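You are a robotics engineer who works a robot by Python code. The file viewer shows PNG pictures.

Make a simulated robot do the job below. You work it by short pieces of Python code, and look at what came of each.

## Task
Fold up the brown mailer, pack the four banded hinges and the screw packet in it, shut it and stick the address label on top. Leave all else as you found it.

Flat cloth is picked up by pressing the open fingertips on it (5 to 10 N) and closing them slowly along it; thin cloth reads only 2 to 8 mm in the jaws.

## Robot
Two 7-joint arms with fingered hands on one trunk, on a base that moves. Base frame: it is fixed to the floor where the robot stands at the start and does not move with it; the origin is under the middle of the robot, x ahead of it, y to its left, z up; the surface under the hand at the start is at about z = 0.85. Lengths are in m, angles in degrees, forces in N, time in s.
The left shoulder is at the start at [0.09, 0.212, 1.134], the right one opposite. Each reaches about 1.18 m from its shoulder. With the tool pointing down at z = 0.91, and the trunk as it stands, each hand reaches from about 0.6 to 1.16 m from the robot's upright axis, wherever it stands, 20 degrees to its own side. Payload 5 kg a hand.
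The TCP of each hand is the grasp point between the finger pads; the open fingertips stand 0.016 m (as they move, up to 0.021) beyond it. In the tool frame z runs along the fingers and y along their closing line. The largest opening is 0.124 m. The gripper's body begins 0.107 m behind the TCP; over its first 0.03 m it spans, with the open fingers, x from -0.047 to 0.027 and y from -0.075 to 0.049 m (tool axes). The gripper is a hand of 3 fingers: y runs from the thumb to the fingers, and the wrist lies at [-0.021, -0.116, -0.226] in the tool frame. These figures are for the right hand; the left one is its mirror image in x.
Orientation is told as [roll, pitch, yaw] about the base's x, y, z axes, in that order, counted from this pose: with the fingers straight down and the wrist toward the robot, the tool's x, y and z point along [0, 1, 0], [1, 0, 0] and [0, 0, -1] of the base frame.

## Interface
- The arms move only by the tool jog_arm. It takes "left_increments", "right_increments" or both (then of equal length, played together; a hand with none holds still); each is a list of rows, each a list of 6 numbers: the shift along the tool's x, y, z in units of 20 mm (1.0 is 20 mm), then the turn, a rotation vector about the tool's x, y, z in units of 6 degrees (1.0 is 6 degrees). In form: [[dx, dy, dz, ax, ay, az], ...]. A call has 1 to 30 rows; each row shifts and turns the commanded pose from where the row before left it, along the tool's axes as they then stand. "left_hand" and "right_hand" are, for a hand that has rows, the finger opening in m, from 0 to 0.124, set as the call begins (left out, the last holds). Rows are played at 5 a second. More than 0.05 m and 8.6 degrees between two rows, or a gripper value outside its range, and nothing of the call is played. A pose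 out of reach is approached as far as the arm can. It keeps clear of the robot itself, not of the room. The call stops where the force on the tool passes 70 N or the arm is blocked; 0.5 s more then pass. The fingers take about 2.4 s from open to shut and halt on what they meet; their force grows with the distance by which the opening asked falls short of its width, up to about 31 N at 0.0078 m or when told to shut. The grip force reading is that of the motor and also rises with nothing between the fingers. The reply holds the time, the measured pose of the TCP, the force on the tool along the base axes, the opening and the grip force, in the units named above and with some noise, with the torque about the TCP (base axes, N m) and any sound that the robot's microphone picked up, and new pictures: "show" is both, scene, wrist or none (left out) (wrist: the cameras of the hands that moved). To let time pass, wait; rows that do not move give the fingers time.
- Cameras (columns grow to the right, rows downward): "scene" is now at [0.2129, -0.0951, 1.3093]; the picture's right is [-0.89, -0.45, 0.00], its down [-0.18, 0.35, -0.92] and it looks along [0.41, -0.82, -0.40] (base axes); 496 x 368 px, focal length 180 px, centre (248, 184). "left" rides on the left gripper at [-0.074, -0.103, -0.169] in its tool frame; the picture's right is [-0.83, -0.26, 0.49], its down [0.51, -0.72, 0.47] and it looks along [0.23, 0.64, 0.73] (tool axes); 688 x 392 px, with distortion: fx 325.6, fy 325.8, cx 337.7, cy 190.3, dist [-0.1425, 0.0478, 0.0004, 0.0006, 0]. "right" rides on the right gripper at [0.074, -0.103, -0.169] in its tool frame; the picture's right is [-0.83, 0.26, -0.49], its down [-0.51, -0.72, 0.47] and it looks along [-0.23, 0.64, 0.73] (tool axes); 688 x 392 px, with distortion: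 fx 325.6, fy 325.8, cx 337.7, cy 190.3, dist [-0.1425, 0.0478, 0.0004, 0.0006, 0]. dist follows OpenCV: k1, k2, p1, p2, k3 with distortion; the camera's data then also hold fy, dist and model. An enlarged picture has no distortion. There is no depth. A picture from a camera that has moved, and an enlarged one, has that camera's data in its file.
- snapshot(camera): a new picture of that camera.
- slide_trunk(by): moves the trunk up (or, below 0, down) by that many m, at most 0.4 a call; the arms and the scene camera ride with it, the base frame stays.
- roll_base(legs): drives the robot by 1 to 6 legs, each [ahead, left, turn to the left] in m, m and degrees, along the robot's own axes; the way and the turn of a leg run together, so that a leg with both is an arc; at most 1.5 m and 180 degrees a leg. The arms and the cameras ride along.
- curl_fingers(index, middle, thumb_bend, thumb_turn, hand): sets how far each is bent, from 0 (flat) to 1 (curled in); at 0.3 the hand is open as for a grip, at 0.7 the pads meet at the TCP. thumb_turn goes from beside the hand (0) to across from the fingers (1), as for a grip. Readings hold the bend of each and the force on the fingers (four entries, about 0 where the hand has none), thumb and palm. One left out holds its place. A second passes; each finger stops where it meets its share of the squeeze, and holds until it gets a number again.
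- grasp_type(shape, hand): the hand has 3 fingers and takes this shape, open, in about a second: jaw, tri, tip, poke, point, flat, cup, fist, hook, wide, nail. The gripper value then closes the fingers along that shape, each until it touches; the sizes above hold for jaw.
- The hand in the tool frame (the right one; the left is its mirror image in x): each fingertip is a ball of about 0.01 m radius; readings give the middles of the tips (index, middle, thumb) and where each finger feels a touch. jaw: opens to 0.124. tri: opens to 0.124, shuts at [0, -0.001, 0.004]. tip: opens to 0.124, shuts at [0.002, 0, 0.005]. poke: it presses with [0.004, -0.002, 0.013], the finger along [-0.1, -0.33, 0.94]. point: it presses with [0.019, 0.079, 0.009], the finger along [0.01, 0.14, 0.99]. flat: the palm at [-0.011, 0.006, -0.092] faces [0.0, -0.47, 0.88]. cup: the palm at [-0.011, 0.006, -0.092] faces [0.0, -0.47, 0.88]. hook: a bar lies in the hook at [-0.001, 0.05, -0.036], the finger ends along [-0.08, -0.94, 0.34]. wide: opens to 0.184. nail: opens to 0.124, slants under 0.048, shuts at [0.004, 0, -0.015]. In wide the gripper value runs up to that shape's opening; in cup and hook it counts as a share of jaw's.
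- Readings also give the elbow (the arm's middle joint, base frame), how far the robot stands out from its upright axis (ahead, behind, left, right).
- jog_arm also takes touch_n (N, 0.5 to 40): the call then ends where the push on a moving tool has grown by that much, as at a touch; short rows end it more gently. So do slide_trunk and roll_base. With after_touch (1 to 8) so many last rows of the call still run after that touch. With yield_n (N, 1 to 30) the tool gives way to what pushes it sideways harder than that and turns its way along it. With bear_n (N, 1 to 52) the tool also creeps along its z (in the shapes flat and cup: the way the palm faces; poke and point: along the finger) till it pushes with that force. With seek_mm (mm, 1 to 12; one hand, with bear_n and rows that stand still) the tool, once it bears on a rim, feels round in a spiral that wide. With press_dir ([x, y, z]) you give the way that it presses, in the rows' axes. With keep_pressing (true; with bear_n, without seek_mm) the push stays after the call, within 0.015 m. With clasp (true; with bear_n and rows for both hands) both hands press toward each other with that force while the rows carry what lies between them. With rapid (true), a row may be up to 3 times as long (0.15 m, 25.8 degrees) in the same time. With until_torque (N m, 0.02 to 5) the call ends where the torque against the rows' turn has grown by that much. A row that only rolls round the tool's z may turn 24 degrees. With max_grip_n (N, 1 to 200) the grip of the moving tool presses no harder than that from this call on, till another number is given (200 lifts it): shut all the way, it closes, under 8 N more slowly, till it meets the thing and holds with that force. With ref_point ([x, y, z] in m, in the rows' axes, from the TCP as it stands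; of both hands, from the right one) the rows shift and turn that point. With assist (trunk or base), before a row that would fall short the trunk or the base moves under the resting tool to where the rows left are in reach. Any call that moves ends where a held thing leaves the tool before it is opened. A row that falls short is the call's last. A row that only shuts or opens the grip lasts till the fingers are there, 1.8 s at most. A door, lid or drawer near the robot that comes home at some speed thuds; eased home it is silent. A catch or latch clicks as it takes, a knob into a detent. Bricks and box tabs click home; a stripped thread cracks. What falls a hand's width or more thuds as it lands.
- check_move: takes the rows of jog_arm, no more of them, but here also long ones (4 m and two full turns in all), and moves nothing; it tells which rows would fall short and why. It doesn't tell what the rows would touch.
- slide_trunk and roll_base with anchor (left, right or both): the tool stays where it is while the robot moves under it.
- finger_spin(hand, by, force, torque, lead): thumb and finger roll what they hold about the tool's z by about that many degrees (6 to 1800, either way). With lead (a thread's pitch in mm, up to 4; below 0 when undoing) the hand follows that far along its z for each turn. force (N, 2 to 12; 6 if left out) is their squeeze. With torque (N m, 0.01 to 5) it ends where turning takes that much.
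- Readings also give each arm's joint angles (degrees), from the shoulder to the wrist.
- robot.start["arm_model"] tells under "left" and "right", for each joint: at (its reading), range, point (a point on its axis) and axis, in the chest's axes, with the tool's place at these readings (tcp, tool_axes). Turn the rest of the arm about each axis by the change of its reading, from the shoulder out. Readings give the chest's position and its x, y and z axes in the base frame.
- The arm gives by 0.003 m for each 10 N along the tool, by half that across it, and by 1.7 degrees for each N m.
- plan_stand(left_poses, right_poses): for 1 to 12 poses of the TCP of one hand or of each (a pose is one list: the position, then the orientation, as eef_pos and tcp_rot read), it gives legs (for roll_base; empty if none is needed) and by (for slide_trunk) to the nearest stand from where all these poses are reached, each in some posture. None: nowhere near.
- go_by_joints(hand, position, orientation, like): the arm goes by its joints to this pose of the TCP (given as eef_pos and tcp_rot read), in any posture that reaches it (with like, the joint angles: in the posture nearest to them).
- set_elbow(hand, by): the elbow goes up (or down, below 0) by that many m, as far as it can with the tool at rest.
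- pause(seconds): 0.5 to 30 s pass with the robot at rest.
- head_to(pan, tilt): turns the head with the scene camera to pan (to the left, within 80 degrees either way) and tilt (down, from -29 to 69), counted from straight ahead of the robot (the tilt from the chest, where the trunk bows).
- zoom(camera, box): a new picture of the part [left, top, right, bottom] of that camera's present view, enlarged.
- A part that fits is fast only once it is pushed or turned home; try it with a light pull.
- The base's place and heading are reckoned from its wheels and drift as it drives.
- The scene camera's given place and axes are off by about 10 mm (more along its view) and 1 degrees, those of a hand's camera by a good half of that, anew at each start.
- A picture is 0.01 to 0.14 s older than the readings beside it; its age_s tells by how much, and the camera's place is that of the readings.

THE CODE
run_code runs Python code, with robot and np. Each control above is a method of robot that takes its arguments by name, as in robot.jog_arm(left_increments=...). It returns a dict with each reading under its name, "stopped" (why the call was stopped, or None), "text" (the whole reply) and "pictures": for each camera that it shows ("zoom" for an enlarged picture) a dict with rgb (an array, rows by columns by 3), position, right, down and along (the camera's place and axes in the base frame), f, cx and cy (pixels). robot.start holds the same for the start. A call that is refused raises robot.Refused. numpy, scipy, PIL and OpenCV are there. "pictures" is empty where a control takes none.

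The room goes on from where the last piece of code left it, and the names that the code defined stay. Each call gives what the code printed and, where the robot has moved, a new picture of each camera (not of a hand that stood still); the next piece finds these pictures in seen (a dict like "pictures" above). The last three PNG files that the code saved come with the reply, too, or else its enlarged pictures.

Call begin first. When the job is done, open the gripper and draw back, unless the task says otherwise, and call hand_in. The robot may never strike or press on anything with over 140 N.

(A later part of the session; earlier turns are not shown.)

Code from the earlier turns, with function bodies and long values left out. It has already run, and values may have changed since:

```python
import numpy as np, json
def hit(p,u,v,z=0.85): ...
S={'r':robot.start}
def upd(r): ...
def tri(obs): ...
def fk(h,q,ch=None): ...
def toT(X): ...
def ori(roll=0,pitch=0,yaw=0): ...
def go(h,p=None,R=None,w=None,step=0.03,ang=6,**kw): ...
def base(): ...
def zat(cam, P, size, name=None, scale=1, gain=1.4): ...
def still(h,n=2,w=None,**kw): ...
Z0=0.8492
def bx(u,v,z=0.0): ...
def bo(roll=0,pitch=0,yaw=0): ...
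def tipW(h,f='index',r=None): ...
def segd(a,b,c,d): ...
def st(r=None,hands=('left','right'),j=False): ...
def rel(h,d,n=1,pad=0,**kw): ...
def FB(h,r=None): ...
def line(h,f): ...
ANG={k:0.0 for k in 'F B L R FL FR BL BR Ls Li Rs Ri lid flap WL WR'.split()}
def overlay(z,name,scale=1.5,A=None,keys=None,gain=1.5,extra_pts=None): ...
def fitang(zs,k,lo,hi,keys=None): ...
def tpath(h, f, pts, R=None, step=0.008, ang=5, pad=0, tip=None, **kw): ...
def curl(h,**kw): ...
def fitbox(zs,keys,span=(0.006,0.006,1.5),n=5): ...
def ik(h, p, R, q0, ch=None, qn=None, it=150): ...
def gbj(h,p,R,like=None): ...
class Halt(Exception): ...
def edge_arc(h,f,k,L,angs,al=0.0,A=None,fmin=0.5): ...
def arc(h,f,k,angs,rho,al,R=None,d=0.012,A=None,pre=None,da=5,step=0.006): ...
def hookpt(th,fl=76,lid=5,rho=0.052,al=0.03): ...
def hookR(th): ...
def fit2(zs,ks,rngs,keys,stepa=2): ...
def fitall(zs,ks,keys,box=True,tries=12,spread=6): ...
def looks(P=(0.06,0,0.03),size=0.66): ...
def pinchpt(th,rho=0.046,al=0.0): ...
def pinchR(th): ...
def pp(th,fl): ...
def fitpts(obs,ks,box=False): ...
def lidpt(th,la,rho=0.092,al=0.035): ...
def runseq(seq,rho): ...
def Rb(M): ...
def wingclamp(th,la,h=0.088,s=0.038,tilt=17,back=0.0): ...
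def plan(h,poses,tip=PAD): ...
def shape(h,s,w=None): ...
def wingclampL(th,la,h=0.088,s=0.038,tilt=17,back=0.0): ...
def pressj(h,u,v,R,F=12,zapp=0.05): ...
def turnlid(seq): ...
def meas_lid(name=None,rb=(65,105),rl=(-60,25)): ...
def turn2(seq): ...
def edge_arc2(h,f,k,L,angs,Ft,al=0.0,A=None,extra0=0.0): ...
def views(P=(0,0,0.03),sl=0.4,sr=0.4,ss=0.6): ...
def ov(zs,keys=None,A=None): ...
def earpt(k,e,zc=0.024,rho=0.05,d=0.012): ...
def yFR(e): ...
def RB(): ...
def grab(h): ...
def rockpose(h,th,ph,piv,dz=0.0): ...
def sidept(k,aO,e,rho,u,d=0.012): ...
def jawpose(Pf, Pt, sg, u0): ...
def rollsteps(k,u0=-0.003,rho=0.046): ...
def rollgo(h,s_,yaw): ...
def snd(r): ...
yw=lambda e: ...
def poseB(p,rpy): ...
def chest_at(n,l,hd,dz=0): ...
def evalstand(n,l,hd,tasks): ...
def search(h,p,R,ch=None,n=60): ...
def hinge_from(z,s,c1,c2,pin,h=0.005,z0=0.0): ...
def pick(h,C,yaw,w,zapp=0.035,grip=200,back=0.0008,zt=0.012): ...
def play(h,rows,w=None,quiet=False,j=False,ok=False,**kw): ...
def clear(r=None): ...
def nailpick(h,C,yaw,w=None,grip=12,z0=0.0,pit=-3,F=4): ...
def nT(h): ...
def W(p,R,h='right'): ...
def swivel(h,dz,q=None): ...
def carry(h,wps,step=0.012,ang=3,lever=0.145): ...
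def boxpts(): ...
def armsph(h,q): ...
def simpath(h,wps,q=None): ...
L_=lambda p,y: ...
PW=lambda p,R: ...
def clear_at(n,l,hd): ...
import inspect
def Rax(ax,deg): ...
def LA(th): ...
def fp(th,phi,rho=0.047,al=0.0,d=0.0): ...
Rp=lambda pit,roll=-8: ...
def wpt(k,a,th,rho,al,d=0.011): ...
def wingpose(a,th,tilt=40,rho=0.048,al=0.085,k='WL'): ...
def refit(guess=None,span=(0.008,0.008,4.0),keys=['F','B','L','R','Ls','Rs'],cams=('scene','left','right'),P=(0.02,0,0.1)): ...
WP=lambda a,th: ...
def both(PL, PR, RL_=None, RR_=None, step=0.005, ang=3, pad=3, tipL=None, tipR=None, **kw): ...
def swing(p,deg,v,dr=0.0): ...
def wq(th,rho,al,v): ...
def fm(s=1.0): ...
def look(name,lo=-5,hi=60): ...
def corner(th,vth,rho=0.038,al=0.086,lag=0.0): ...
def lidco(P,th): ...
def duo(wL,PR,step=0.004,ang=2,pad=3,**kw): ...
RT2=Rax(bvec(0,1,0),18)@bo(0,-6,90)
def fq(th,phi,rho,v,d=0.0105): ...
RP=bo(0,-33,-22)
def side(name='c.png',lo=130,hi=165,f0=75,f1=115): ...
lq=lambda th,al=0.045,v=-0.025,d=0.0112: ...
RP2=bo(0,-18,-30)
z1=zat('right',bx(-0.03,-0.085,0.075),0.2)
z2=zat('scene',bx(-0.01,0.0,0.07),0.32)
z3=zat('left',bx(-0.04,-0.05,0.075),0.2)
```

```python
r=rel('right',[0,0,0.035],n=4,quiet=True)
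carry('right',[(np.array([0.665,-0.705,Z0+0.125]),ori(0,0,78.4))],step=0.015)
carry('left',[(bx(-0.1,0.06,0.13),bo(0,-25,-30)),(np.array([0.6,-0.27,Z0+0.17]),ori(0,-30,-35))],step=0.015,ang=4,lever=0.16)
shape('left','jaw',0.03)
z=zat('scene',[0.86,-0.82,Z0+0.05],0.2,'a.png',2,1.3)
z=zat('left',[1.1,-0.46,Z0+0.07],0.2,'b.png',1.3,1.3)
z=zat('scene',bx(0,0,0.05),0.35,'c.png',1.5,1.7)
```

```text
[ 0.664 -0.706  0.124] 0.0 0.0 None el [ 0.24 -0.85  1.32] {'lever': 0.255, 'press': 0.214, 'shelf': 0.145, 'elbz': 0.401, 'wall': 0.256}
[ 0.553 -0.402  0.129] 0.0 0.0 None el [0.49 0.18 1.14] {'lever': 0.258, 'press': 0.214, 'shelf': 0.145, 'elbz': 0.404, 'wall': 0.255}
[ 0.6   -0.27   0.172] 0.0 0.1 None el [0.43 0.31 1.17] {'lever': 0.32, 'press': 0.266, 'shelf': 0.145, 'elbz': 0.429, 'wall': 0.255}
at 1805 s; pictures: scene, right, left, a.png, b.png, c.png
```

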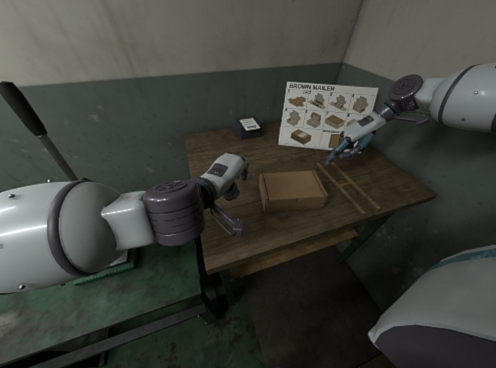

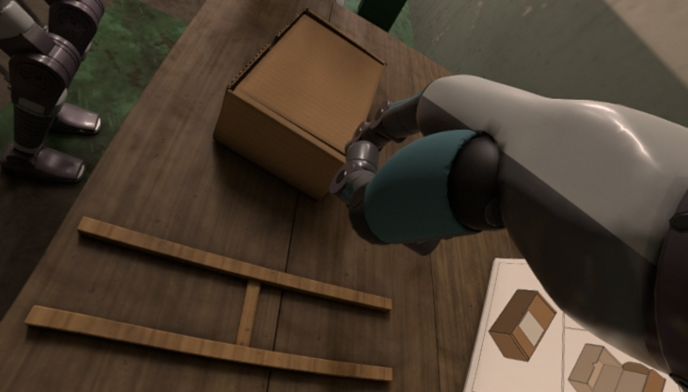

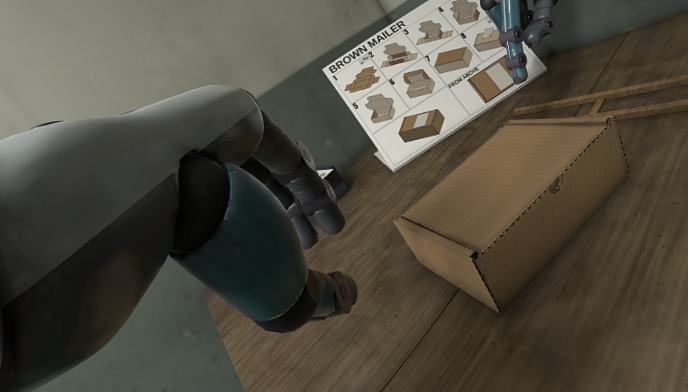

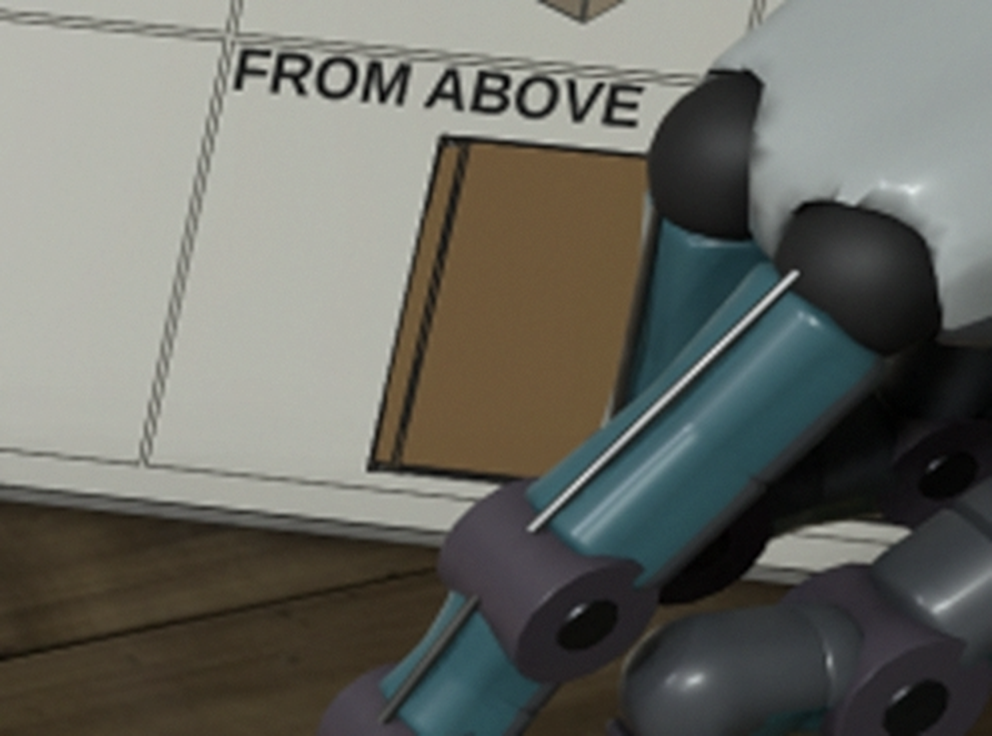

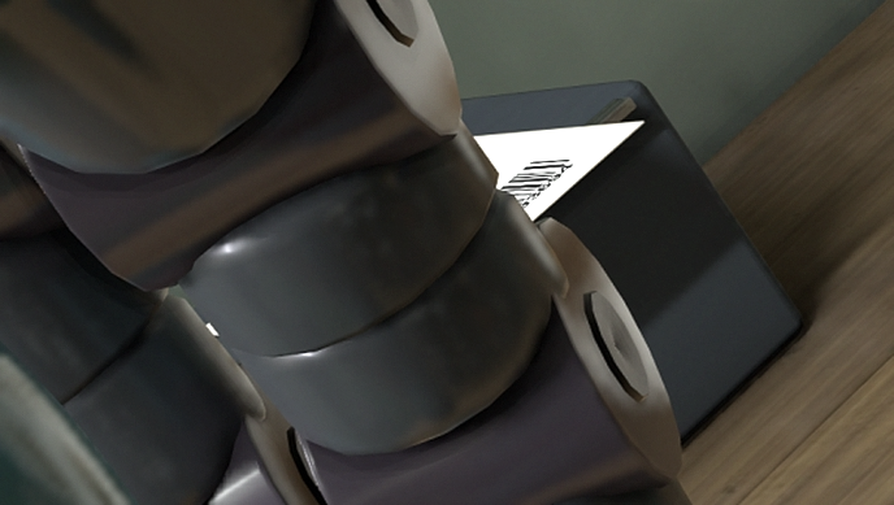

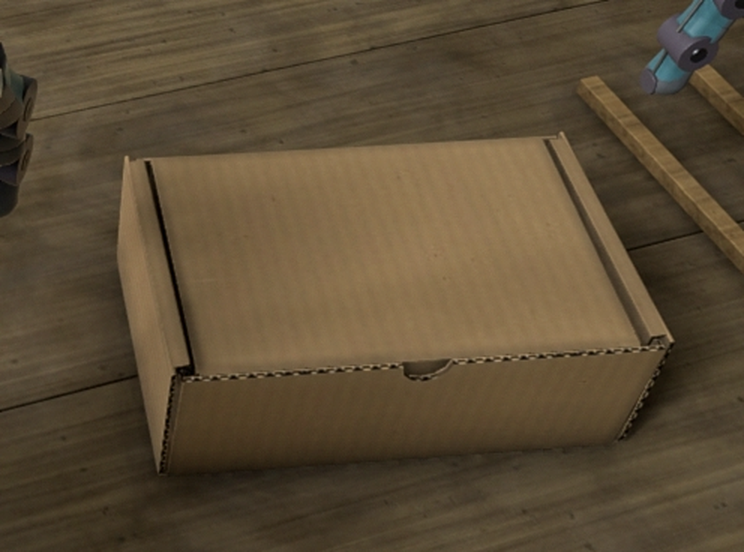

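```python
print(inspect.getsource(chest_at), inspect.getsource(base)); print(S['r']['stands out'], S['r']['trunk travel left (down, up)'], S['r']['chest position'])
adv=toT(np.array([0.1385,-0.2502,0]))[:2]; old=toT(np.array([0.0245,-0.195,0]))[:2]; print(adv,old)
LP=np.array([1.06,-0.46,Z0+0.077])
for (n,l,hd) in ((adv[0],adv[1],24),(adv[0]+0.02,adv[1],18)):
    ch=chest_at(n,l,hd); print('stand',n,l,hd,clear_at(n,l,hd))
    for yaw in (3,-15,-30):
        for pit in (-60,-50):
            R=ori(0,pit,yaw); q,e=ik('left',LP,R,[90,-5,-85,50,-20,-60,70],ch); pts=toT(fk('left',q,ch)[2])
            print('  ',yaw,pit,q.round(0),'e%.3f'%e,'el',(pts[3]-[0,0,Z0]).round(2),'p4',(pts[4]-[0,0,Z0]).round(2),'wr',(pts[5]-[0,0,Z0]).round(2))
print('right, present stand')
for yaw in (3,15):
    for pit in (-60,-50):
        R=ori(0,pit,yaw); simpath('right',[(np.array([0.8,-0.6,Z0+0.15]),ori(0,-20,50)),(np.array([0.95,-0.48,Z0+0.12]),ori(0,-45,20)),(LP,R)])
```

```text
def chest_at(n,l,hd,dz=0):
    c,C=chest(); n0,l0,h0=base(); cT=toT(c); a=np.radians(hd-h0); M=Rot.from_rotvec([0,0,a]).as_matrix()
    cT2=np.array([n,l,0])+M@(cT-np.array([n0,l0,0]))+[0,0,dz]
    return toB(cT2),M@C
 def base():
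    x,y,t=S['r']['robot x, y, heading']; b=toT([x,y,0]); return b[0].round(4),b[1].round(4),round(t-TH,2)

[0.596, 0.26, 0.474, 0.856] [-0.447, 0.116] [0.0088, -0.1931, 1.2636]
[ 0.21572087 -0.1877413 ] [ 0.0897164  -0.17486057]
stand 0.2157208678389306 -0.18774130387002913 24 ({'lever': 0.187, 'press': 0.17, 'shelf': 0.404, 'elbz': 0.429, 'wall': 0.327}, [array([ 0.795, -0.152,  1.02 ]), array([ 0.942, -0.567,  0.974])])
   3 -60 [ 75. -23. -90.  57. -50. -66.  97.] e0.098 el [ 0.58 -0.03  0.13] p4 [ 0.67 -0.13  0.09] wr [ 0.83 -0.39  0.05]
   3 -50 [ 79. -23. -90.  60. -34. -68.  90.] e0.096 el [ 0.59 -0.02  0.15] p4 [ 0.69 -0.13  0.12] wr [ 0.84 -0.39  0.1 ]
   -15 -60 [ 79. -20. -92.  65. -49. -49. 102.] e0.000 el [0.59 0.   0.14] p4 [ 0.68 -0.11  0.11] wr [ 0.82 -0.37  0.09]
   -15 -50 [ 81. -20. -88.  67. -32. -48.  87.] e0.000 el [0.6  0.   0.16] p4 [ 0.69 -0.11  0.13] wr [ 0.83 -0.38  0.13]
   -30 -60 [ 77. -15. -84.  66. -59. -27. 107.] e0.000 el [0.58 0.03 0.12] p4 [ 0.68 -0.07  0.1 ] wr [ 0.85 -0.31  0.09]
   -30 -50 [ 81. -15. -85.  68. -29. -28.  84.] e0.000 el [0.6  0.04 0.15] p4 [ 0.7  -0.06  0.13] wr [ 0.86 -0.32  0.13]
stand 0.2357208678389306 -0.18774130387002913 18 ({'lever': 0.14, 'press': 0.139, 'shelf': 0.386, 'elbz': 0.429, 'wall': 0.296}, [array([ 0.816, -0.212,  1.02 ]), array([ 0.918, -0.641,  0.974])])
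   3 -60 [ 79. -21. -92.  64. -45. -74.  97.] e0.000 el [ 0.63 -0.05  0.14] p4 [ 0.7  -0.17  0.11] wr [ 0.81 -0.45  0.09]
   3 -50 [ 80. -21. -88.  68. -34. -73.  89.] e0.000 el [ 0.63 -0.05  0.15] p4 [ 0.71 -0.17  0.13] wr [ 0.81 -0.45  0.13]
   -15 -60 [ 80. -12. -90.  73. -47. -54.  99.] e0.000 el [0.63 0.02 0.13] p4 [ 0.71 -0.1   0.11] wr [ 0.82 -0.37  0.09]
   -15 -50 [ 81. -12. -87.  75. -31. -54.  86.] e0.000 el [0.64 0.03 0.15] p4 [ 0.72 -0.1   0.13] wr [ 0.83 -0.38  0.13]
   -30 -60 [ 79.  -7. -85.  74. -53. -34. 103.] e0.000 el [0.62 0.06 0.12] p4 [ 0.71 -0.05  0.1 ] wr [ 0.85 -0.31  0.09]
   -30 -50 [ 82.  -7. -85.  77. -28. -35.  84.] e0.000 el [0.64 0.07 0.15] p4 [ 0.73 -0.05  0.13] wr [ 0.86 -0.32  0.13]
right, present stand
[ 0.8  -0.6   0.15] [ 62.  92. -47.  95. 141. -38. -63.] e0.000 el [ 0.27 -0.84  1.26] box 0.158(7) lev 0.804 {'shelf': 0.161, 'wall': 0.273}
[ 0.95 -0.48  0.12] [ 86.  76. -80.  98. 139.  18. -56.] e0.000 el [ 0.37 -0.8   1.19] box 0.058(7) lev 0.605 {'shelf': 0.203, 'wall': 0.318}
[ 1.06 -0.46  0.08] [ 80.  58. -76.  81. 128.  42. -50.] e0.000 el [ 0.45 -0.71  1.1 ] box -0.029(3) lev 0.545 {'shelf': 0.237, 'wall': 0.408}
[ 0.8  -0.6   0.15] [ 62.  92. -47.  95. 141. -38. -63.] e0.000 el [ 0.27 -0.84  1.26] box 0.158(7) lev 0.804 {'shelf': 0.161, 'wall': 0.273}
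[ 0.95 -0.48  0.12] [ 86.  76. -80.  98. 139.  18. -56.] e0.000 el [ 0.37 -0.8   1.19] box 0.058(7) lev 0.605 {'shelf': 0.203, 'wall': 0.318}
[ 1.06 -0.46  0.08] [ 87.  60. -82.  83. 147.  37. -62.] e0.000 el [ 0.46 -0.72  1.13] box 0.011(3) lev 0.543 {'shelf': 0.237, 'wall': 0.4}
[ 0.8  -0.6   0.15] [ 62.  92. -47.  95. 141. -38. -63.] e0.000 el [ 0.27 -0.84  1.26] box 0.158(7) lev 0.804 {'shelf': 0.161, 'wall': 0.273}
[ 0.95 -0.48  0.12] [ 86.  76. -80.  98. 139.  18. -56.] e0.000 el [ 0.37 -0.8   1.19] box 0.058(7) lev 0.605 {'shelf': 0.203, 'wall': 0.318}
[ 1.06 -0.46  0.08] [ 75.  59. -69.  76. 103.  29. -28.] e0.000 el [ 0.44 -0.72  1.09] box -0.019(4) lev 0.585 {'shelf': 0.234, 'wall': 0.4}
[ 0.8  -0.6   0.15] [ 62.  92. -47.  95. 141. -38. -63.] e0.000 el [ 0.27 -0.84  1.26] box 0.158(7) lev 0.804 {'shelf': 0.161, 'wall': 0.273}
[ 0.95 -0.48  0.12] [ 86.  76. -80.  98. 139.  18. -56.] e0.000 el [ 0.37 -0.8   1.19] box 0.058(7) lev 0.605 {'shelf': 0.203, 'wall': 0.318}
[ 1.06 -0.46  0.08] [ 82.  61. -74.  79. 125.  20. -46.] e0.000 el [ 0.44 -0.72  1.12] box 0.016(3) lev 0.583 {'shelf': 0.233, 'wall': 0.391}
at 1805 s; pictures: none, as the robot has not moved
```

```python
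for (n,l,hd) in ((0.1385,-0.2502,4),(0.12,-0.23,4),(0.10,-0.22,0),(0.0245,-0.195,13)):
    ch=chest_at(n,l,hd); print('stand',n,l,hd,clear_at(n,l,hd))
    for nm,P,yaw,pit in (('pick',LP,3,-60),('pick',LP,3,-50),('pick',LP,-12,-55),('lay',bx(-0.04,-0.013,0.105),-11,-45),('lay',bx(-0.04,-0.013,0.105),-26,-45)):
        R=ori(0,pit,yaw); q,e=ik('left',P,R,[95,-5,-95,70,-20,-60,80],ch); pts=toT(fk('left',q,ch)[2])
        lev=min(segd(pts[i],pts[k],[0.71,0.185,0.94],[0.777,0.179,1.282]) for i,k in((1,3),(3,5)))
        print('  ',nm,yaw,pit,q.round(0),'e%.3f'%e,'el',(pts[3]-[0,0,Z0]).round(2),'p4',(pts[4]-[0,0,Z0]).round(2),'wr',(pts[5]-[0,0,Z0]).round(2),'lev %.2f'%lev)
```

```text
stand 0.1385 -0.2502 4 ({'lever': 0.14, 'press': 0.15, 'shelf': 0.19, 'elbz': 0.429, 'wall': 0.135}, [array([ 0.695, -0.414,  1.02 ]), array([ 0.691, -0.855,  0.974])])
   pick 3 -60 [ 88.  -3. -90.  67. -37. -73. 102.] e0.000 el [ 0.62 -0.06  0.18] p4 [ 0.7  -0.18  0.14] wr [ 0.81 -0.45  0.09] lev 0.27
   pick 3 -50 [ 89.  -2. -87.  70. -25. -71.  95.] e0.000 el [ 0.62 -0.06  0.19] p4 [ 0.7  -0.17  0.16] wr [ 0.81 -0.45  0.13] lev 0.26
   pick -12 -55 [ 90.   4. -90.  74. -33. -56. 102.] e0.000 el [0.62 0.   0.19] p4 [ 0.71 -0.11  0.16] wr [ 0.82 -0.39  0.11] lev 0.21
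   lay -11 -45 [  79.    1. -103.  126.  -34. -112.   80.] e0.000 el [ 0.57 -0.03  0.11] p4 [ 0.52 -0.17  0.12] wr [ 0.37 -0.42  0.18] lev 0.26
   lay -26 -45 [  81.    9. -102.  131.  -30.  -94.   80.] e0.000 el [0.58 0.04 0.13] p4 [ 0.53 -0.1   0.13] wr [ 0.39 -0.36  0.18] lev 0.20
stand 0.12 -0.23 4 ({'lever': 0.16, 'press': 0.151, 'shelf': 0.173, 'elbz': 0.429, 'wall': 0.155}, [array([ 0.677, -0.394,  1.02 ]), array([ 0.672, -0.835,  0.974])])
   pick 3 -60 [ 88.  -7. -90.  60. -37. -70. 104.] e0.000 el [ 0.6  -0.07  0.19] p4 [ 0.68 -0.18  0.14] wr [ 0.81 -0.45  0.09] lev 0.29
   pick 3 -50 [ 90.  -6. -87.  63. -25. -69.  96.] e0.000 el [ 0.6  -0.07  0.2 ] p4 [ 0.69 -0.18  0.17] wr [ 0.81 -0.45  0.13] lev 0.28
   pick -12 -55 [ 90.   1. -90.  68. -33. -54. 103.] e0.000 el [ 0.61 -0.01  0.2 ] p4 [ 0.69 -0.12  0.16] wr [ 0.82 -0.39  0.11] lev 0.23
   lay -11 -45 [  79.   -1. -101.  123.  -32. -110.   81.] e0.000 el [ 0.56 -0.03  0.11] p4 [ 0.51 -0.16  0.12] wr [ 0.37 -0.42  0.18] lev 0.26
   lay -26 -45 [  82.    7. -101.  128.  -28.  -92.   81.] e0.000 el [0.57 0.04 0.13] p4 [ 0.53 -0.1   0.13] wr [ 0.39 -0.36  0.18] lev 0.21
stand 0.1 -0.22 0 ({'lever': 0.149, 'press': 0.155, 'shelf': 0.119, 'elbz': 0.429, 'wall': 0.142}, [array([ 0.644, -0.423,  1.02 ]), array([ 0.609, -0.862,  0.974])])
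   pick 3 -60 [ 89.  -4. -89.  58. -37. -70. 105.] e0.000 el [ 0.59 -0.08  0.19] p4 [ 0.68 -0.19  0.15] wr [ 0.81 -0.45  0.09] lev 0.29
   pick 3 -50 [ 91.  -3. -86.  61. -25. -68.  97.] e0.000 el [ 0.6  -0.07  0.2 ] p4 [ 0.69 -0.18  0.17] wr [ 0.81 -0.45  0.13] lev 0.28
   pick -12 -55 [ 91.   4. -89.  67. -33. -54. 104.] e0.000 el [ 0.61 -0.01  0.2 ] p4 [ 0.69 -0.12  0.16] wr [ 0.82 -0.39  0.11] lev 0.23
   lay -11 -45 [  80.    2.  -99.  122.  -31. -110.   81.] e0.000 el [ 0.56 -0.02  0.12] p4 [ 0.51 -0.16  0.13] wr [ 0.37 -0.42  0.18] lev 0.26
   lay -26 -45 [ 83.  10. -99. 127. -27. -92.  82.] e0.000 el [0.57 0.04 0.14] p4 [ 0.53 -0.1   0.14] wr [ 0.39 -0.36  0.18] lev 0.21
stand 0.0245 -0.195 13 ({'lever': 0.32, 'press': 0.266, 'shelf': 0.145, 'elbz': 0.429, 'wall': 0.255}, [array([ 0.6 , -0.27,  1.02]), array([ 0.665, -0.706,  0.974])])
   pick 3 -60 [  87.  -23. -100.    2.  -54.  -36.  142.] e0.328 el [ 0.45 -0.1   0.19] p4 [ 0.58 -0.1   0.13] wr [ 0.84 -0.17 -0.01] lev 0.32
   pick 3 -50 [ 91. -23. -81.  24. -34. -47. 101.] e0.292 el [ 0.47 -0.1   0.23] p4 [ 0.6  -0.15  0.18] wr [ 0.84 -0.32  0.11] lev 0.37
   pick -12 -55 [ 87. -23. -69.  24. -65. -29. 116.] e0.176 el [ 0.46 -0.1   0.21] p4 [ 0.59 -0.15  0.16] wr [ 0.84 -0.31  0.1 ] lev 0.37
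   lay -11 -45 [ 82.  -8. -98. 108. -25. -94.  82.] e0.000 el [0.44 0.01 0.14] p4 [ 0.44 -0.13  0.14] wr [ 0.37 -0.42  0.18] lev 0.32
   lay -26 -45 [ 85.  -1. -98. 113. -22. -77.  82.] e0.000 el [0.45 0.08 0.16] p4 [ 0.45 -0.07  0.15] wr [ 0.39 -0.36  0.18] lev 0.29
at 1805 s; pictures: none, as the robot has not moved
```

```python
ANG.update({'lid':92,'flap':82,'WL':90,'WR':90,'B':90})
carry('left',[(np.array([0.68,-0.34,Z0+0.19]),ori(0,-38,-5))],step=0.015,ang=4,lever=0.16)
c=clear_at(0.12,-0.23,4); print(c, clear_at(0.072,-0.215,8.5))
assert min(c[0].values())>0.14
r=upd(robot.roll_base(legs=[[0.0893,-0.0487,-9]])); print(r['stopped'],base()); st(j=True)
z=zat('scene',[0.86,-0.82,Z0+0.05],0.2,'a.png',2,1.3); zsheet=z
z=zat('left',[1.1,-0.46,Z0+0.07],0.25,'b.png',1.3,1.2)
z=zat('scene',[1.1,-0.46,Z0+0.07],0.3,'c.png',1.5,1.2)
```

```text
[ 0.68  -0.342  0.19 ] 0.0302 0.1 None el [0.5  0.14 1.12] {'lever': 0.251, 'press': 0.216, 'shelf': 0.146, 'elbz': 0.384, 'wall': 0.255}
({'lever': 0.188, 'press': 0.239, 'shelf': 0.173, 'elbz': 0.384, 'wall': 0.155}, [array([ 0.746, -0.478,  1.04 ]), array([ 0.673, -0.835,  0.974])]) ({'lever': 0.202, 'press': 0.209, 'shelf': 0.158, 'elbz': 0.384, 'wall': 0.2}, [array([ 0.715, -0.413,  1.04 ]), array([ 0.671, -0.775,  0.974])])
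None (np.float64(0.1178), np.float64(-0.2257), 4.2)
t=1808.9
  l p=[0.7467, -0.4719, 1.0405] rpy=[0.0, -38.6, -13.8] F=[-0.2, -0.2, 0.2] w=0.0302 gf=0.0 el=[0.63, 0.03, 1.12] j=[100.0, 5.0, -92.0, 118.0, -1.0, -96.0, 87.0] ff=[0.1, 0.0, 0.1, 0.0, 0.1, 0.1]
  r p=[0.6742, -0.8303, 0.9754] rpy=[-0.1, 0.0, 69.8] F=[0.1, 0.6, -0.2] w=0.0000 gf=0.1 el=[0.23, -0.9, 1.31] j=[60.0, 100.0, -49.0, 93.0, 136.0, -66.0, -84.0] ff=[0.0, 0.1, 0.0, 0.0, 0.1, 0.0]
  clear {'lever': 0.185, 'press': 0.234, 'shelf': 0.175, 'elbz': 0.383, 'wall': 0.159}
at 1809 s; pictures: scene, right, left, a.png, b.png, c.png
```

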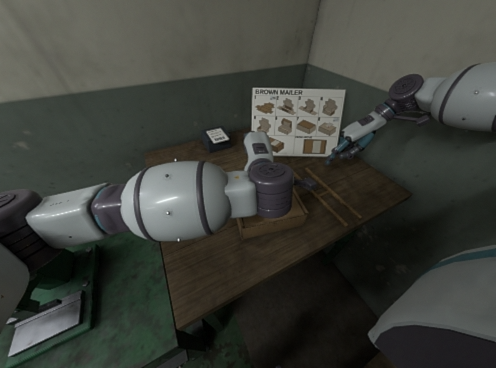

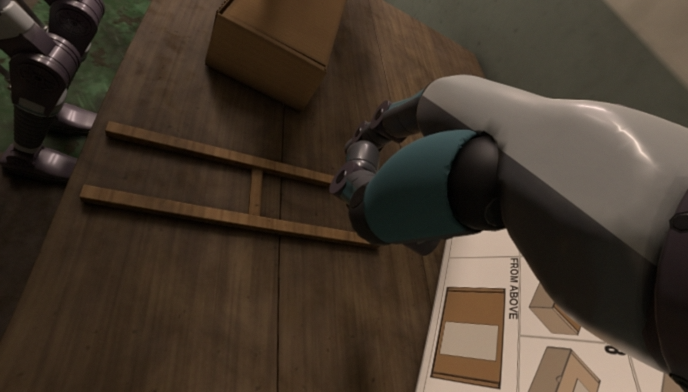

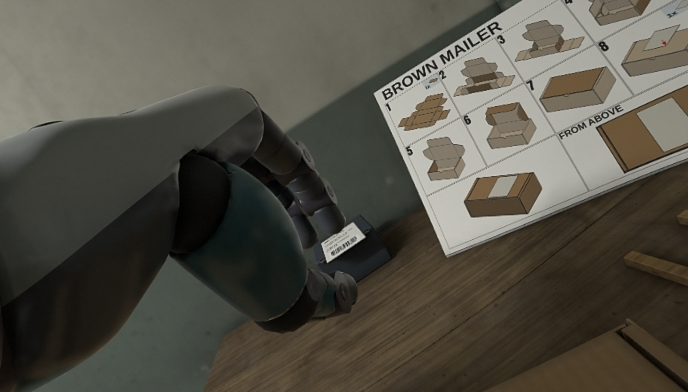

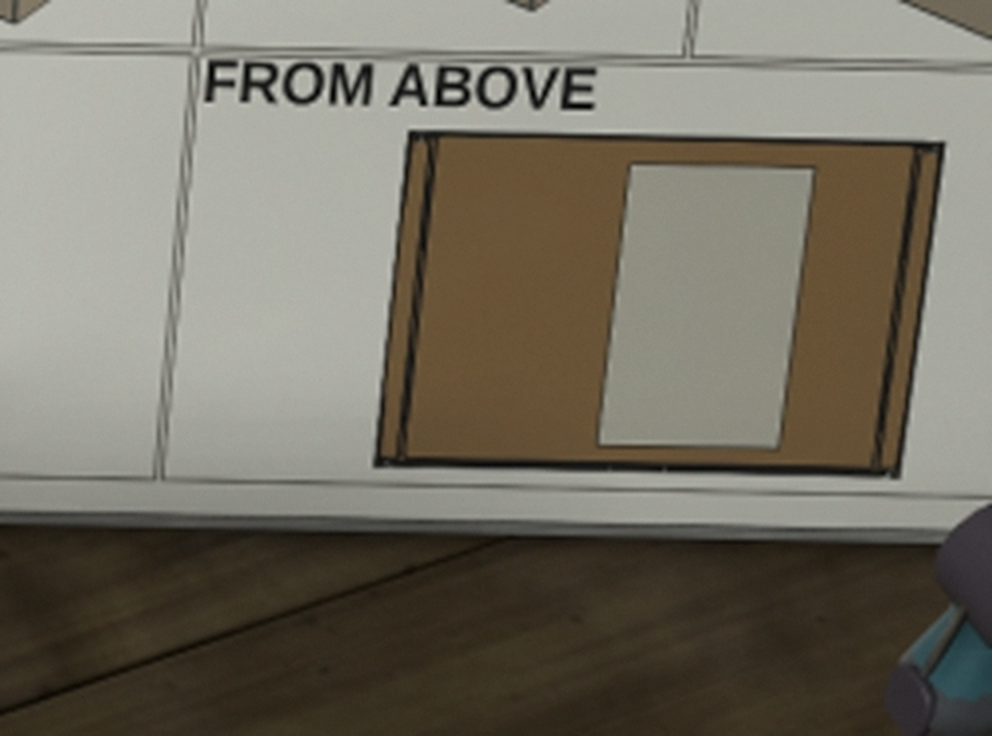

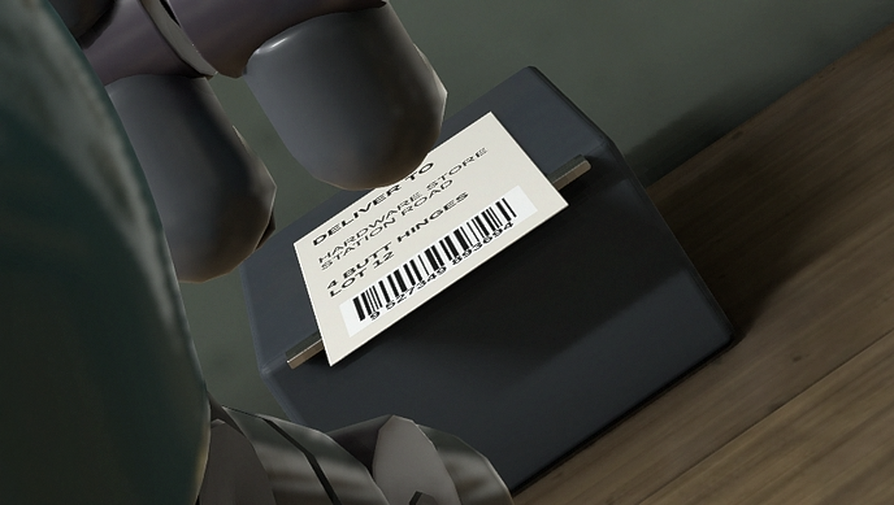

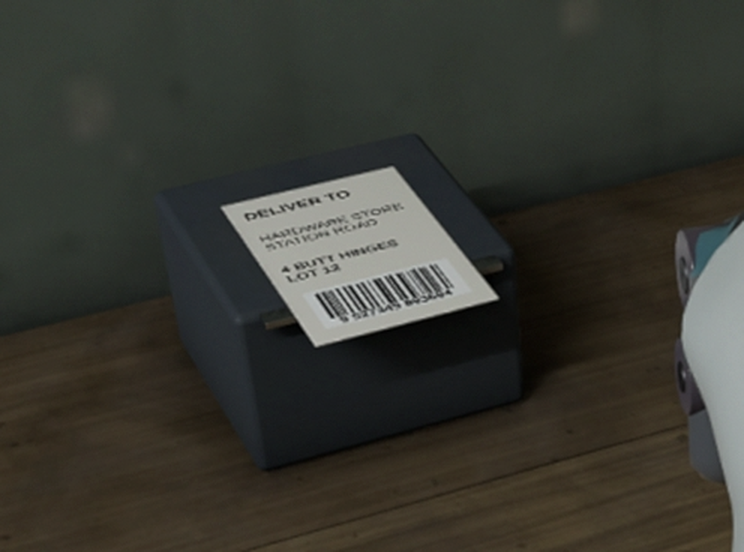

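```python
import cv2
H=cv2.getPerspectiveTransform(np.float32([(410,131),(944,143),(899,477),(376,466)]),np.float32([(0.069,0.1105),(0.069,-0.1105),(-0.069,-0.1105),(-0.069,0.1105)]))
Lb=cv2.perspectiveTransform(np.float32([[(630,163),(815,168),(779,448),(599,444)]]),H)[0]; print(Lb.round(4),Lb.mean(0))
zl1=zat('left',[1.1,-0.46,Z0+0.07],0.25); zs1=zat('scene',[1.1,-0.46,Z0+0.07],0.3)
obs={'nl':[(zl1,330/1.3,366/1.3),(zs1,315/1.5,347/1.5)],'nr':[(zl1,568/1.3,206/1.3),(zs1,499/1.5,299/1.5)],'fl':[(zl1,294/1.3,243/1.3),(zs1,221/1.5,206/1.5)],'fr':[(zl1,491/1.3,112/1.3),(zs1,394/1.5,166/1.5)]}
for k,o in obs.items():
    X,e=tri(o); print(k,(X-[0,0,Z0]).round(4),e)
RG=ori(0,-55,3)
wps=[(np.array([0.85,-0.465,Z0+0.17]),ori(0,-45,-3)),(np.array([0.93,-0.464,Z0+0.125]),ori(0,-50,2)),(np.array([0.985,-0.463,Z0+0.09]),RG)]
q=simpath('left',wps+[(LP,RG),(LP,ori(0,-60,3))])
```

```text
[[ 0.0581  0.0183]
 [ 0.0577 -0.0585]
 [-0.0579 -0.0583]
 [-0.0578  0.0177]] [ 3.1448901e-05 -2.0198803e-02]
nl [ 1.0488 -0.4209  0.0777] [0.0001, 0.0001]
nr [ 1.0508 -0.4963  0.0782] [0.0002, 0.0002]
fl [ 1.1626 -0.4166  0.0782] [0.0002, 0.0002]
fr [ 1.1642 -0.492   0.0785] [0.0005, 0.0005]
[ 0.85 -0.46  0.17] [100.   2. -94. 103.  -9. -94.  92.] e0.000 el [0.63 0.01 1.12] box 0.108(4) lev 0.113 {'lever': 0.203, 'press': 0.252, 'elbz': 0.375}
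[ 0.93 -0.46  0.12] [ 97.  -1. -97.  88. -16. -89.  97.] e0.000 el [ 0.63 -0.02  1.1 ] box 0.050(7) lev 0.138 {'lever': 0.228, 'press': 0.275, 'elbz': 0.247}
[ 0.98 -0.46  0.09] [  96.   -4. -100.   76.  -22.  -83.  103.] e0.000 el [ 0.62 -0.04  1.08] box -0.005(6) lev 0.161 {'lever': 0.251, 'press': 0.296, 'elbz': 0.232}
[ 1.06 -0.46  0.08] [  96.   -7. -100.   61.  -22.  -73.  107.] e0.000 el [ 0.62 -0.07  1.09] box 0.016(4) lev 0.190 {'lever': 0.28, 'press': 0.327, 'elbz': 0.236}
[ 1.06 -0.46  0.08] [  95.   -8. -102.   59.  -27.  -74.  111.] e0.000 el [ 0.62 -0.08  1.08] box 0.002(4) lev 0.196 {'lever': 0.286, 'press': 0.333, 'elbz': 0.23}
at 1809 s; pictures: 2540_zoom.png, 2543_zoom.png
```

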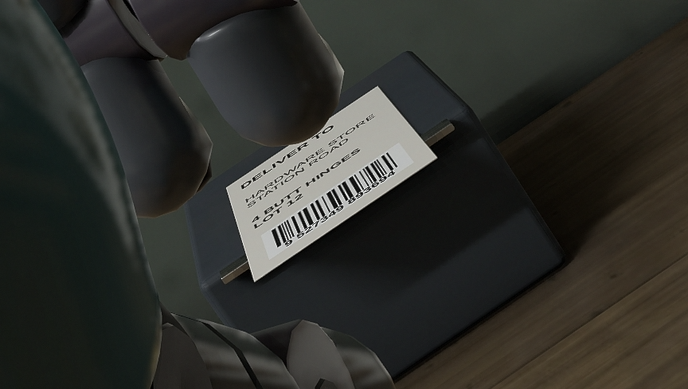

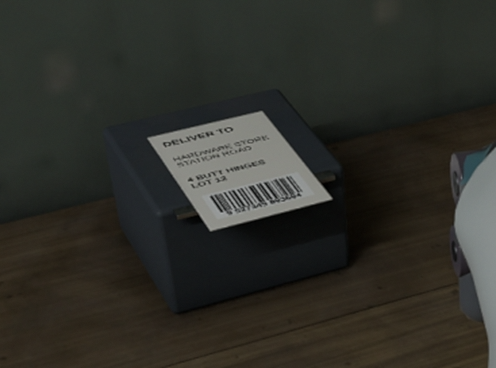

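```python
q0=np.array(S['r']['left_joint angles'],float); LP=np.array([1.061,-0.4585,Z0+0.078])
for dz in (0.08,0.16):
    q=swivel('left',dz,q0)
    for yaw in (2,-8):
        print('elbow +',dz,'yaw',yaw)
        simpath('left',[(np.array([0.9,-0.46,Z0+0.15]),ori(0,-42,yaw)),(np.array([1.0,-0.46,Z0+0.10]),ori(0,-48,yaw)),(np.array([1.03,-0.459,Z0+0.08]),ori(0,-53,yaw)),(LP,ori(0,-55,yaw)),(LP,ori(0,-62,yaw))],q)
tl=np.array(S['r']['left_fingertips']); print(tl)
```

```text
elbow + 0.08 yaw 2
[ 0.9  -0.46  0.15] [ 108.   -1. -102.   95.    3.  -93.  102.] e0.000 el [ 0.65 -0.01  1.18] box 0.093(7) lev 0.132 {'lever': 0.222, 'press': 0.298, 'elbz': 0.329}
[ 1.   -0.46  0.1 ] [ 105.   -4. -106.   77.   -6.  -80.  107.] e0.000 el [ 0.64 -0.04  1.15] box 0.038(6) lev 0.157 {'lever': 0.247, 'press': 0.312, 'elbz': 0.301}
[ 1.03 -0.46  0.08] [ 103.   -6. -109.   69.  -12.  -77.  111.] e0.000 el [ 0.64 -0.06  1.13] box 0.019(6) lev 0.175 {'lever': 0.265, 'press': 0.324, 'elbz': 0.283}
[ 1.06 -0.46  0.08] [ 102.   -8. -110.   62.  -14.  -74.  113.] e0.000 el [ 0.63 -0.08  1.13] box 0.031(4) lev 0.191 {'lever': 0.281, 'press': 0.339, 'elbz': 0.279}
[ 1.06 -0.46  0.08] [ 101.  -10. -113.   59.  -20.  -76.  118.] e0.000 el [ 0.63 -0.09  1.12] box 0.010(4) lev 0.202 {'lever': 0.292, 'press': 0.346, 'elbz': 0.266}
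elbow + 0.08 yaw -8
[ 0.9  -0.46  0.15] [ 109.    4. -103.   98.    1.  -82.  101.] e0.000 el [0.65 0.03 1.19] box 0.092(7) lev 0.099 {'lever': 0.189, 'press': 0.269, 'elbz': 0.448}
[ 1.   -0.46  0.1 ] [ 105.    1. -106.   81.   -9.  -70.  107.] e0.000 el [ 0.64 -0.    1.15] box 0.037(6) lev 0.121 {'lever': 0.211, 'press': 0.276, 'elbz': 0.304}
[ 1.03 -0.46  0.08] [ 103.   -1. -108.   73.  -17.  -68.  112.] e0.000 el [ 0.64 -0.02  1.13] box 0.017(6) lev 0.136 {'lever': 0.226, 'press': 0.284, 'elbz': 0.283}
[ 1.06 -0.46  0.08] [ 102.   -3. -109.   67.  -20.  -64.  115.] e0.000 el [ 0.64 -0.03  1.13] box 0.036(6) lev 0.151 {'lever': 0.241, 'press': 0.297, 'elbz': 0.278}
[ 1.06 -0.46  0.08] [ 100.   -4. -111.   64.  -28.  -67.  121.] e0.000 el [ 0.63 -0.04  1.11] box 0.027(6) lev 0.159 {'lever': 0.249, 'press': 0.302, 'elbz': 0.263}
elbow + 0.16 yaw 2
[ 0.9  -0.46  0.15] [ 116.   -3. -110.   95.   11.  -91.  111.] e0.000 el [ 0.65 -0.03  1.24] box 0.093(7) lev 0.151 {'lever': 0.241, 'press': 0.348, 'elbz': 0.394}
[ 1.   -0.46  0.1 ] [ 112.   -7. -116.   77.    3.  -80.  115.] e0.000 el [ 0.65 -0.06  1.2 ] box 0.038(6) lev 0.176 {'lever': 0.266, 'press': 0.351, 'elbz': 0.352}
[ 1.03 -0.46  0.08] [ 109.   -9. -119.   69.   -3.  -78.  119.] e0.000 el [ 0.64 -0.08  1.18] box 0.019(6) lev 0.193 {'lever': 0.283, 'press': 0.357, 'elbz': 0.328}
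[ 1.06 -0.46  0.08] [ 108.  -11. -119.   62.   -5.  -75.  120.] e0.000 el [ 0.64 -0.09  1.17] box 0.040(6) lev 0.207 {'lever': 0.297, 'press': 0.367, 'elbz': 0.318}
[ 1.06 -0.46  0.08] [ 106.  -12. -122.   59.  -11.  -78.  124.] e0.000 el [ 0.63 -0.1   1.15] box 0.017(4) lev 0.219 {'lever': 0.309, 'press': 0.373, 'elbz': 0.303}
elbow + 0.16 yaw -8
[ 0.9  -0.46  0.15] [ 118.    1. -112.   98.    7.  -81.  111.] e0.000 el [0.65 0.01 1.25] box 0.092(7) lev 0.120 {'lever': 0.21, 'press': 0.325, 'elbz': 0.465}
[ 1.   -0.46  0.1 ] [ 112.   -2. -116.   81.   -3.  -71.  116.] e0.000 el [ 0.65 -0.02  1.21] box 0.037(6) lev 0.140 {'lever': 0.23, 'press': 0.319, 'elbz': 0.358}
[ 1.03 -0.46  0.08] [ 109.   -4. -118.   73.  -10.  -70.  120.] e0.000 el [ 0.65 -0.04  1.18] box 0.017(6) lev 0.154 {'lever': 0.244, 'press': 0.321, 'elbz': 0.331}
[ 1.06 -0.46  0.08] [ 108.   -6. -119.   67.  -13.  -66.  123.] e0.000 el [ 0.64 -0.05  1.17] box 0.036(6) lev 0.167 {'lever': 0.257, 'press': 0.329, 'elbz': 0.321}
[ 1.06 -0.46  0.08] [ 106.   -7. -121.   64.  -20.  -70.  127.] e0.000 el [ 0.64 -0.06  1.15] box 0.027(6) lev 0.176 {'lever': 0.266, 'press': 0.331, 'elbz': 0.304}
[[-0.0084  0.0236  0.0051]
 [ 0.0159  0.0251  0.0046]
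 [ 0.     -0.0261  0.004 ]]
at 1809 s; pictures: none, as the robot has not moved
```

```python
r=upd(robot.set_elbow(hand='left',by=0.1)); print(r['stopped'],clear())
def bclear():
    B=boxpts(); return round(min(np.linalg.norm(B-c,axis=1).min()-r_ for c,r_ in armsph('left',np.array(S['r']['left_joint angles'],float))),3)
for wp in [(np.array([0.83,-0.465,Z0+0.175]),ori(0,-40,-3)),(np.array([0.92,-0.46,Z0+0.145]),ori(0,-42,2)),(np.array([0.98,-0.459,Z0+0.11]),ori(0,-45,2)),(np.array([1.015,-0.459,Z0+0.088]),ori(0,-49,2))]:
    carry('left',[wp],step=0.012,lever=0.16); print('   box',bclear())
st(j=True)
zl2=zat('left',[1.08,-0.46,Z0+0.07],0.16); zs2=zat('scene',[1.07,-0.46,Z0+0.07],0.3)
Lc=np.array([[1.0488,-0.4209,0.0777],[1.0508,-0.4963,0.0782],[1.1642,-0.492,0.0785],[1.1626,-0.4166,0.0782]])+[0,0,Z0]
tw=np.array([tipW('left',f) for f in ('index','middle','thumb')])
overlay(zl2,'a.png',1.4,keys=[],gain=1.2,extra_pts=np.vstack([Lc,tw])); overlay(zs2,'b.png',1.6,keys=[],gain=1.4,extra_pts=np.vstack([Lc,tw]))
```

```text
None {'lever': 0.192, 'press': 0.285, 'shelf': 0.175, 'elbz': 0.462, 'wall': 0.158}
[ 0.829 -0.464  0.175] 0.0302 0.1 None el [0.65 0.   1.2 ] {'lever': 0.207, 'press': 0.295, 'shelf': 0.175, 'elbz': 0.462, 'wall': 0.158}
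   box 0.131
[ 0.922 -0.46   0.144] 0.0302 0.0 None el [ 0.65 -0.02  1.18] {'lever': 0.225, 'press': 0.303, 'shelf': 0.175, 'elbz': 0.331, 'wall': 0.159}
   box 0.093
[ 0.979 -0.46   0.112] 0.0302 0.0 None el [ 0.64 -0.03  1.13] {'lever': 0.233, 'press': 0.289, 'shelf': 0.176, 'elbz': 0.278, 'wall': 0.159}
   box 0.056
[ 1.014 -0.458  0.086] 0.0302 0.1 None el [ 0.62 -0.03  1.08] {'lever': 0.244, 'press': 0.288, 'shelf': 0.175, 'elbz': 0.231, 'wall': 0.159}
   box 0.028
t=1817.0
  l p=[1.0145, -0.4582, 0.9354] rpy=[-0.2, -49.2, 1.7] F=[0.1, -0.3, 0.1] w=0.0302 gf=0.1 el=[0.62, -0.03, 1.08] j=[95.0, -3.0, -95.0, 74.0, -18.0, -76.0, 99.0] ff=[0.1, 0.0, 0.0, 0.1, 0.1, 0.0]
  r p=[0.6763, -0.8311, 0.9738] rpy=[0.0, 0.0, 69.8] F=[0.3, -0.1, -0.3] w=0.0000 gf=0.1 el=[0.23, -0.91, 1.31] j=[60.0, 100.0, -49.0, 93.0, 136.0, -66.0, -84.0] ff=[0.1, 0.0, 0.0, 0.0, 0.0, 0.0]
  clear {'lever': 0.244, 'press': 0.288, 'shelf': 0.175, 'elbz': 0.231, 'wall': 0.159}
at 1817 s; pictures: scene, left, a.png, b.png
```

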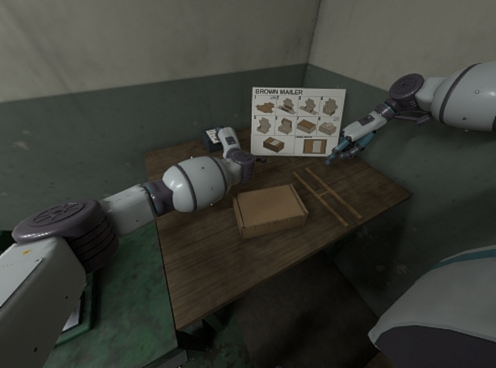

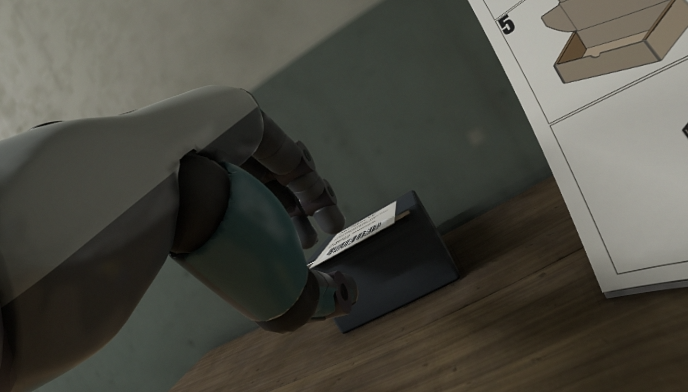

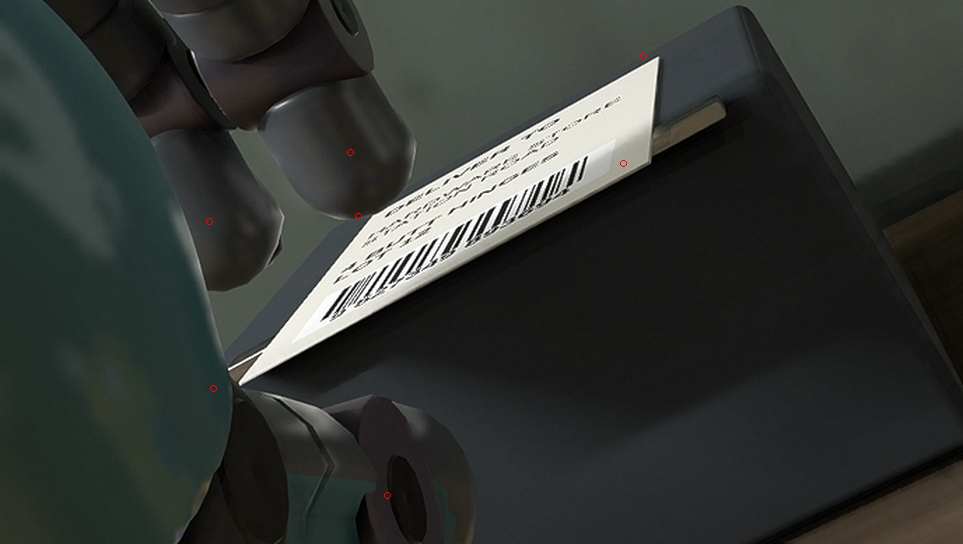

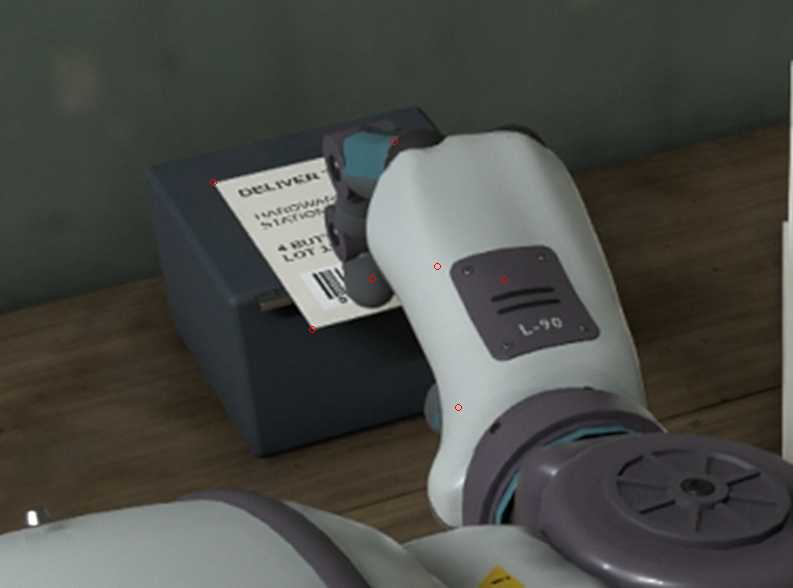

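```python
o2={'nl':(240,384),'nr':(650,162),'fr':(659,57)}
for k,(u,v) in o2.items():
    X,e=tri([obs[k][0],(zl2,u/1.4,v/1.4)]); X3,e3=tri(obs[k]+[(zl2,u/1.4,v/1.4)]); print(k,(X-[0,0,Z0]).round(4),e,(X3-[0,0,Z0]).round(4),e3)
for nm,a,b in (('bar r',(588,166),(724,116)),('disp front-right bottom',(740,340),None)):
    if b: X,e=tri([(zl1,a[0]/1.3,a[1]/1.3),(zl2,b[0]/1.4,b[1]/1.4)]); print(nm,(X-[0,0,Z0]).round(4),e)
    else: print(nm,hit(zl1,a[0]/1.3,a[1]/1.3,Z0).round(4))
r=upd(robot.set_elbow(hand='left',by=0.09)); print(r['stopped'],clear(),bclear()); st(r,['left'],True)
```

```text
nl [ 1.0601 -0.4194  0.074 ] [0.0004, 0.0004] [ 1.0537 -0.4216  0.0753] [0.0015, 0.0009, 0.0011]
nr [ 1.0656 -0.4968  0.0734] [0.0009, 0.0009] [ 1.0559 -0.4977  0.0757] [0.0016, 0.0006, 0.0013]
fr [ 1.1782 -0.4923  0.0746] [0.0009, 0.0009] [ 1.169  -0.4931  0.0764] [0.0015, 0.0005, 0.0011]
bar r [ 1.0939 -0.5075  0.0698] [0.0006, 0.0006]
disp front-right bottom [ 1.0937 -0.5166  0.8492]
None {'lever': 0.263, 'press': 0.336, 'shelf': 0.175, 'elbz': 0.324, 'wall': 0.158} 0.027
t=1818.2
  l p=[1.0143, -0.4581, 0.9355] rpy=[-0.2, -49.5, 2.0] F=[0.8, -0.2, 0.8] w=0.0302 gf=0.1 el=[0.64, -0.06, 1.17] j=[108.0, -6.0, -113.0, 73.0, -3.0, -79.0, 114.0] ff=[0.1, 0.0, 0.0, 0.1, 0.0, 0.0]
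  clear {'lever': 0.263, 'press': 0.336, 'shelf': 0.175, 'elbz': 0.324, 'wall': 0.158}
at 1818 s; pictures: scene
```

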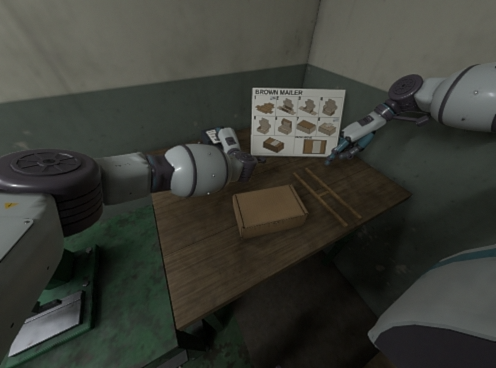

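```python
r=go('left',np.array([1.04,-0.459,Z0+0.081]),ori(0,-52,2),step=0.004,ang=1,touch_n=2.5,quiet=True); print(r['stopped'],bclear())
r=go('left',np.array([1.063,-0.459,Z0+0.079]),ori(0,-56,2),step=0.003,ang=1,touch_n=2.5,quiet=True); r=still('left',3); st(r,['left'],True); print(bclear())
tw=np.array([tipW('left',f) for f in ('index','middle','thumb')]); print((tw-[0,0,Z0]).round(4))
zl3=zat('left',[1.08,-0.46,Z0+0.07],0.14); zs3=zat('scene',[1.07,-0.46,Z0+0.07],0.25)
Lc=np.array([[1.0537,-0.4216,0.0753],[1.0559,-0.4977,0.0757],[1.169,-0.4931,0.0764],[1.167,-0.417,0.076]])+[0,0,Z0]
overlay(zl3,'a.png',1.4,keys=[],gain=1.5,extra_pts=np.vstack([Lc,tw])); overlay(zs3,'b.png',1.6,keys=[],gain=1.6,extra_pts=np.vstack([Lc,tw]))
```

```text
None 0.035
t=1823.0
  l p=[1.0618, -0.4604, 0.9267] rpy=[0.2, -56.2, 2.0] F=[-0.7, -0.1, -0.3] w=0.0302 gf=0.0 el=[0.61, -0.07, 1.06] j=[92.0, -6.0, -94.0, 62.0, -29.0, -70.0, 104.0] ff=[0.1, 0.0, 0.0, 0.0, 0.0, 0.0]
  clear {'lever': 0.277, 'press': 0.32, 'shelf': 0.175, 'elbz': 0.21, 'wall': 0.158}
0.009
[[ 1.0795 -0.4682  0.0943]
 [ 1.079  -0.4439  0.0958]
 [ 1.0506 -0.4608  0.0536]]
at 1823 s; pictures: scene, left, a.png, b.png
```

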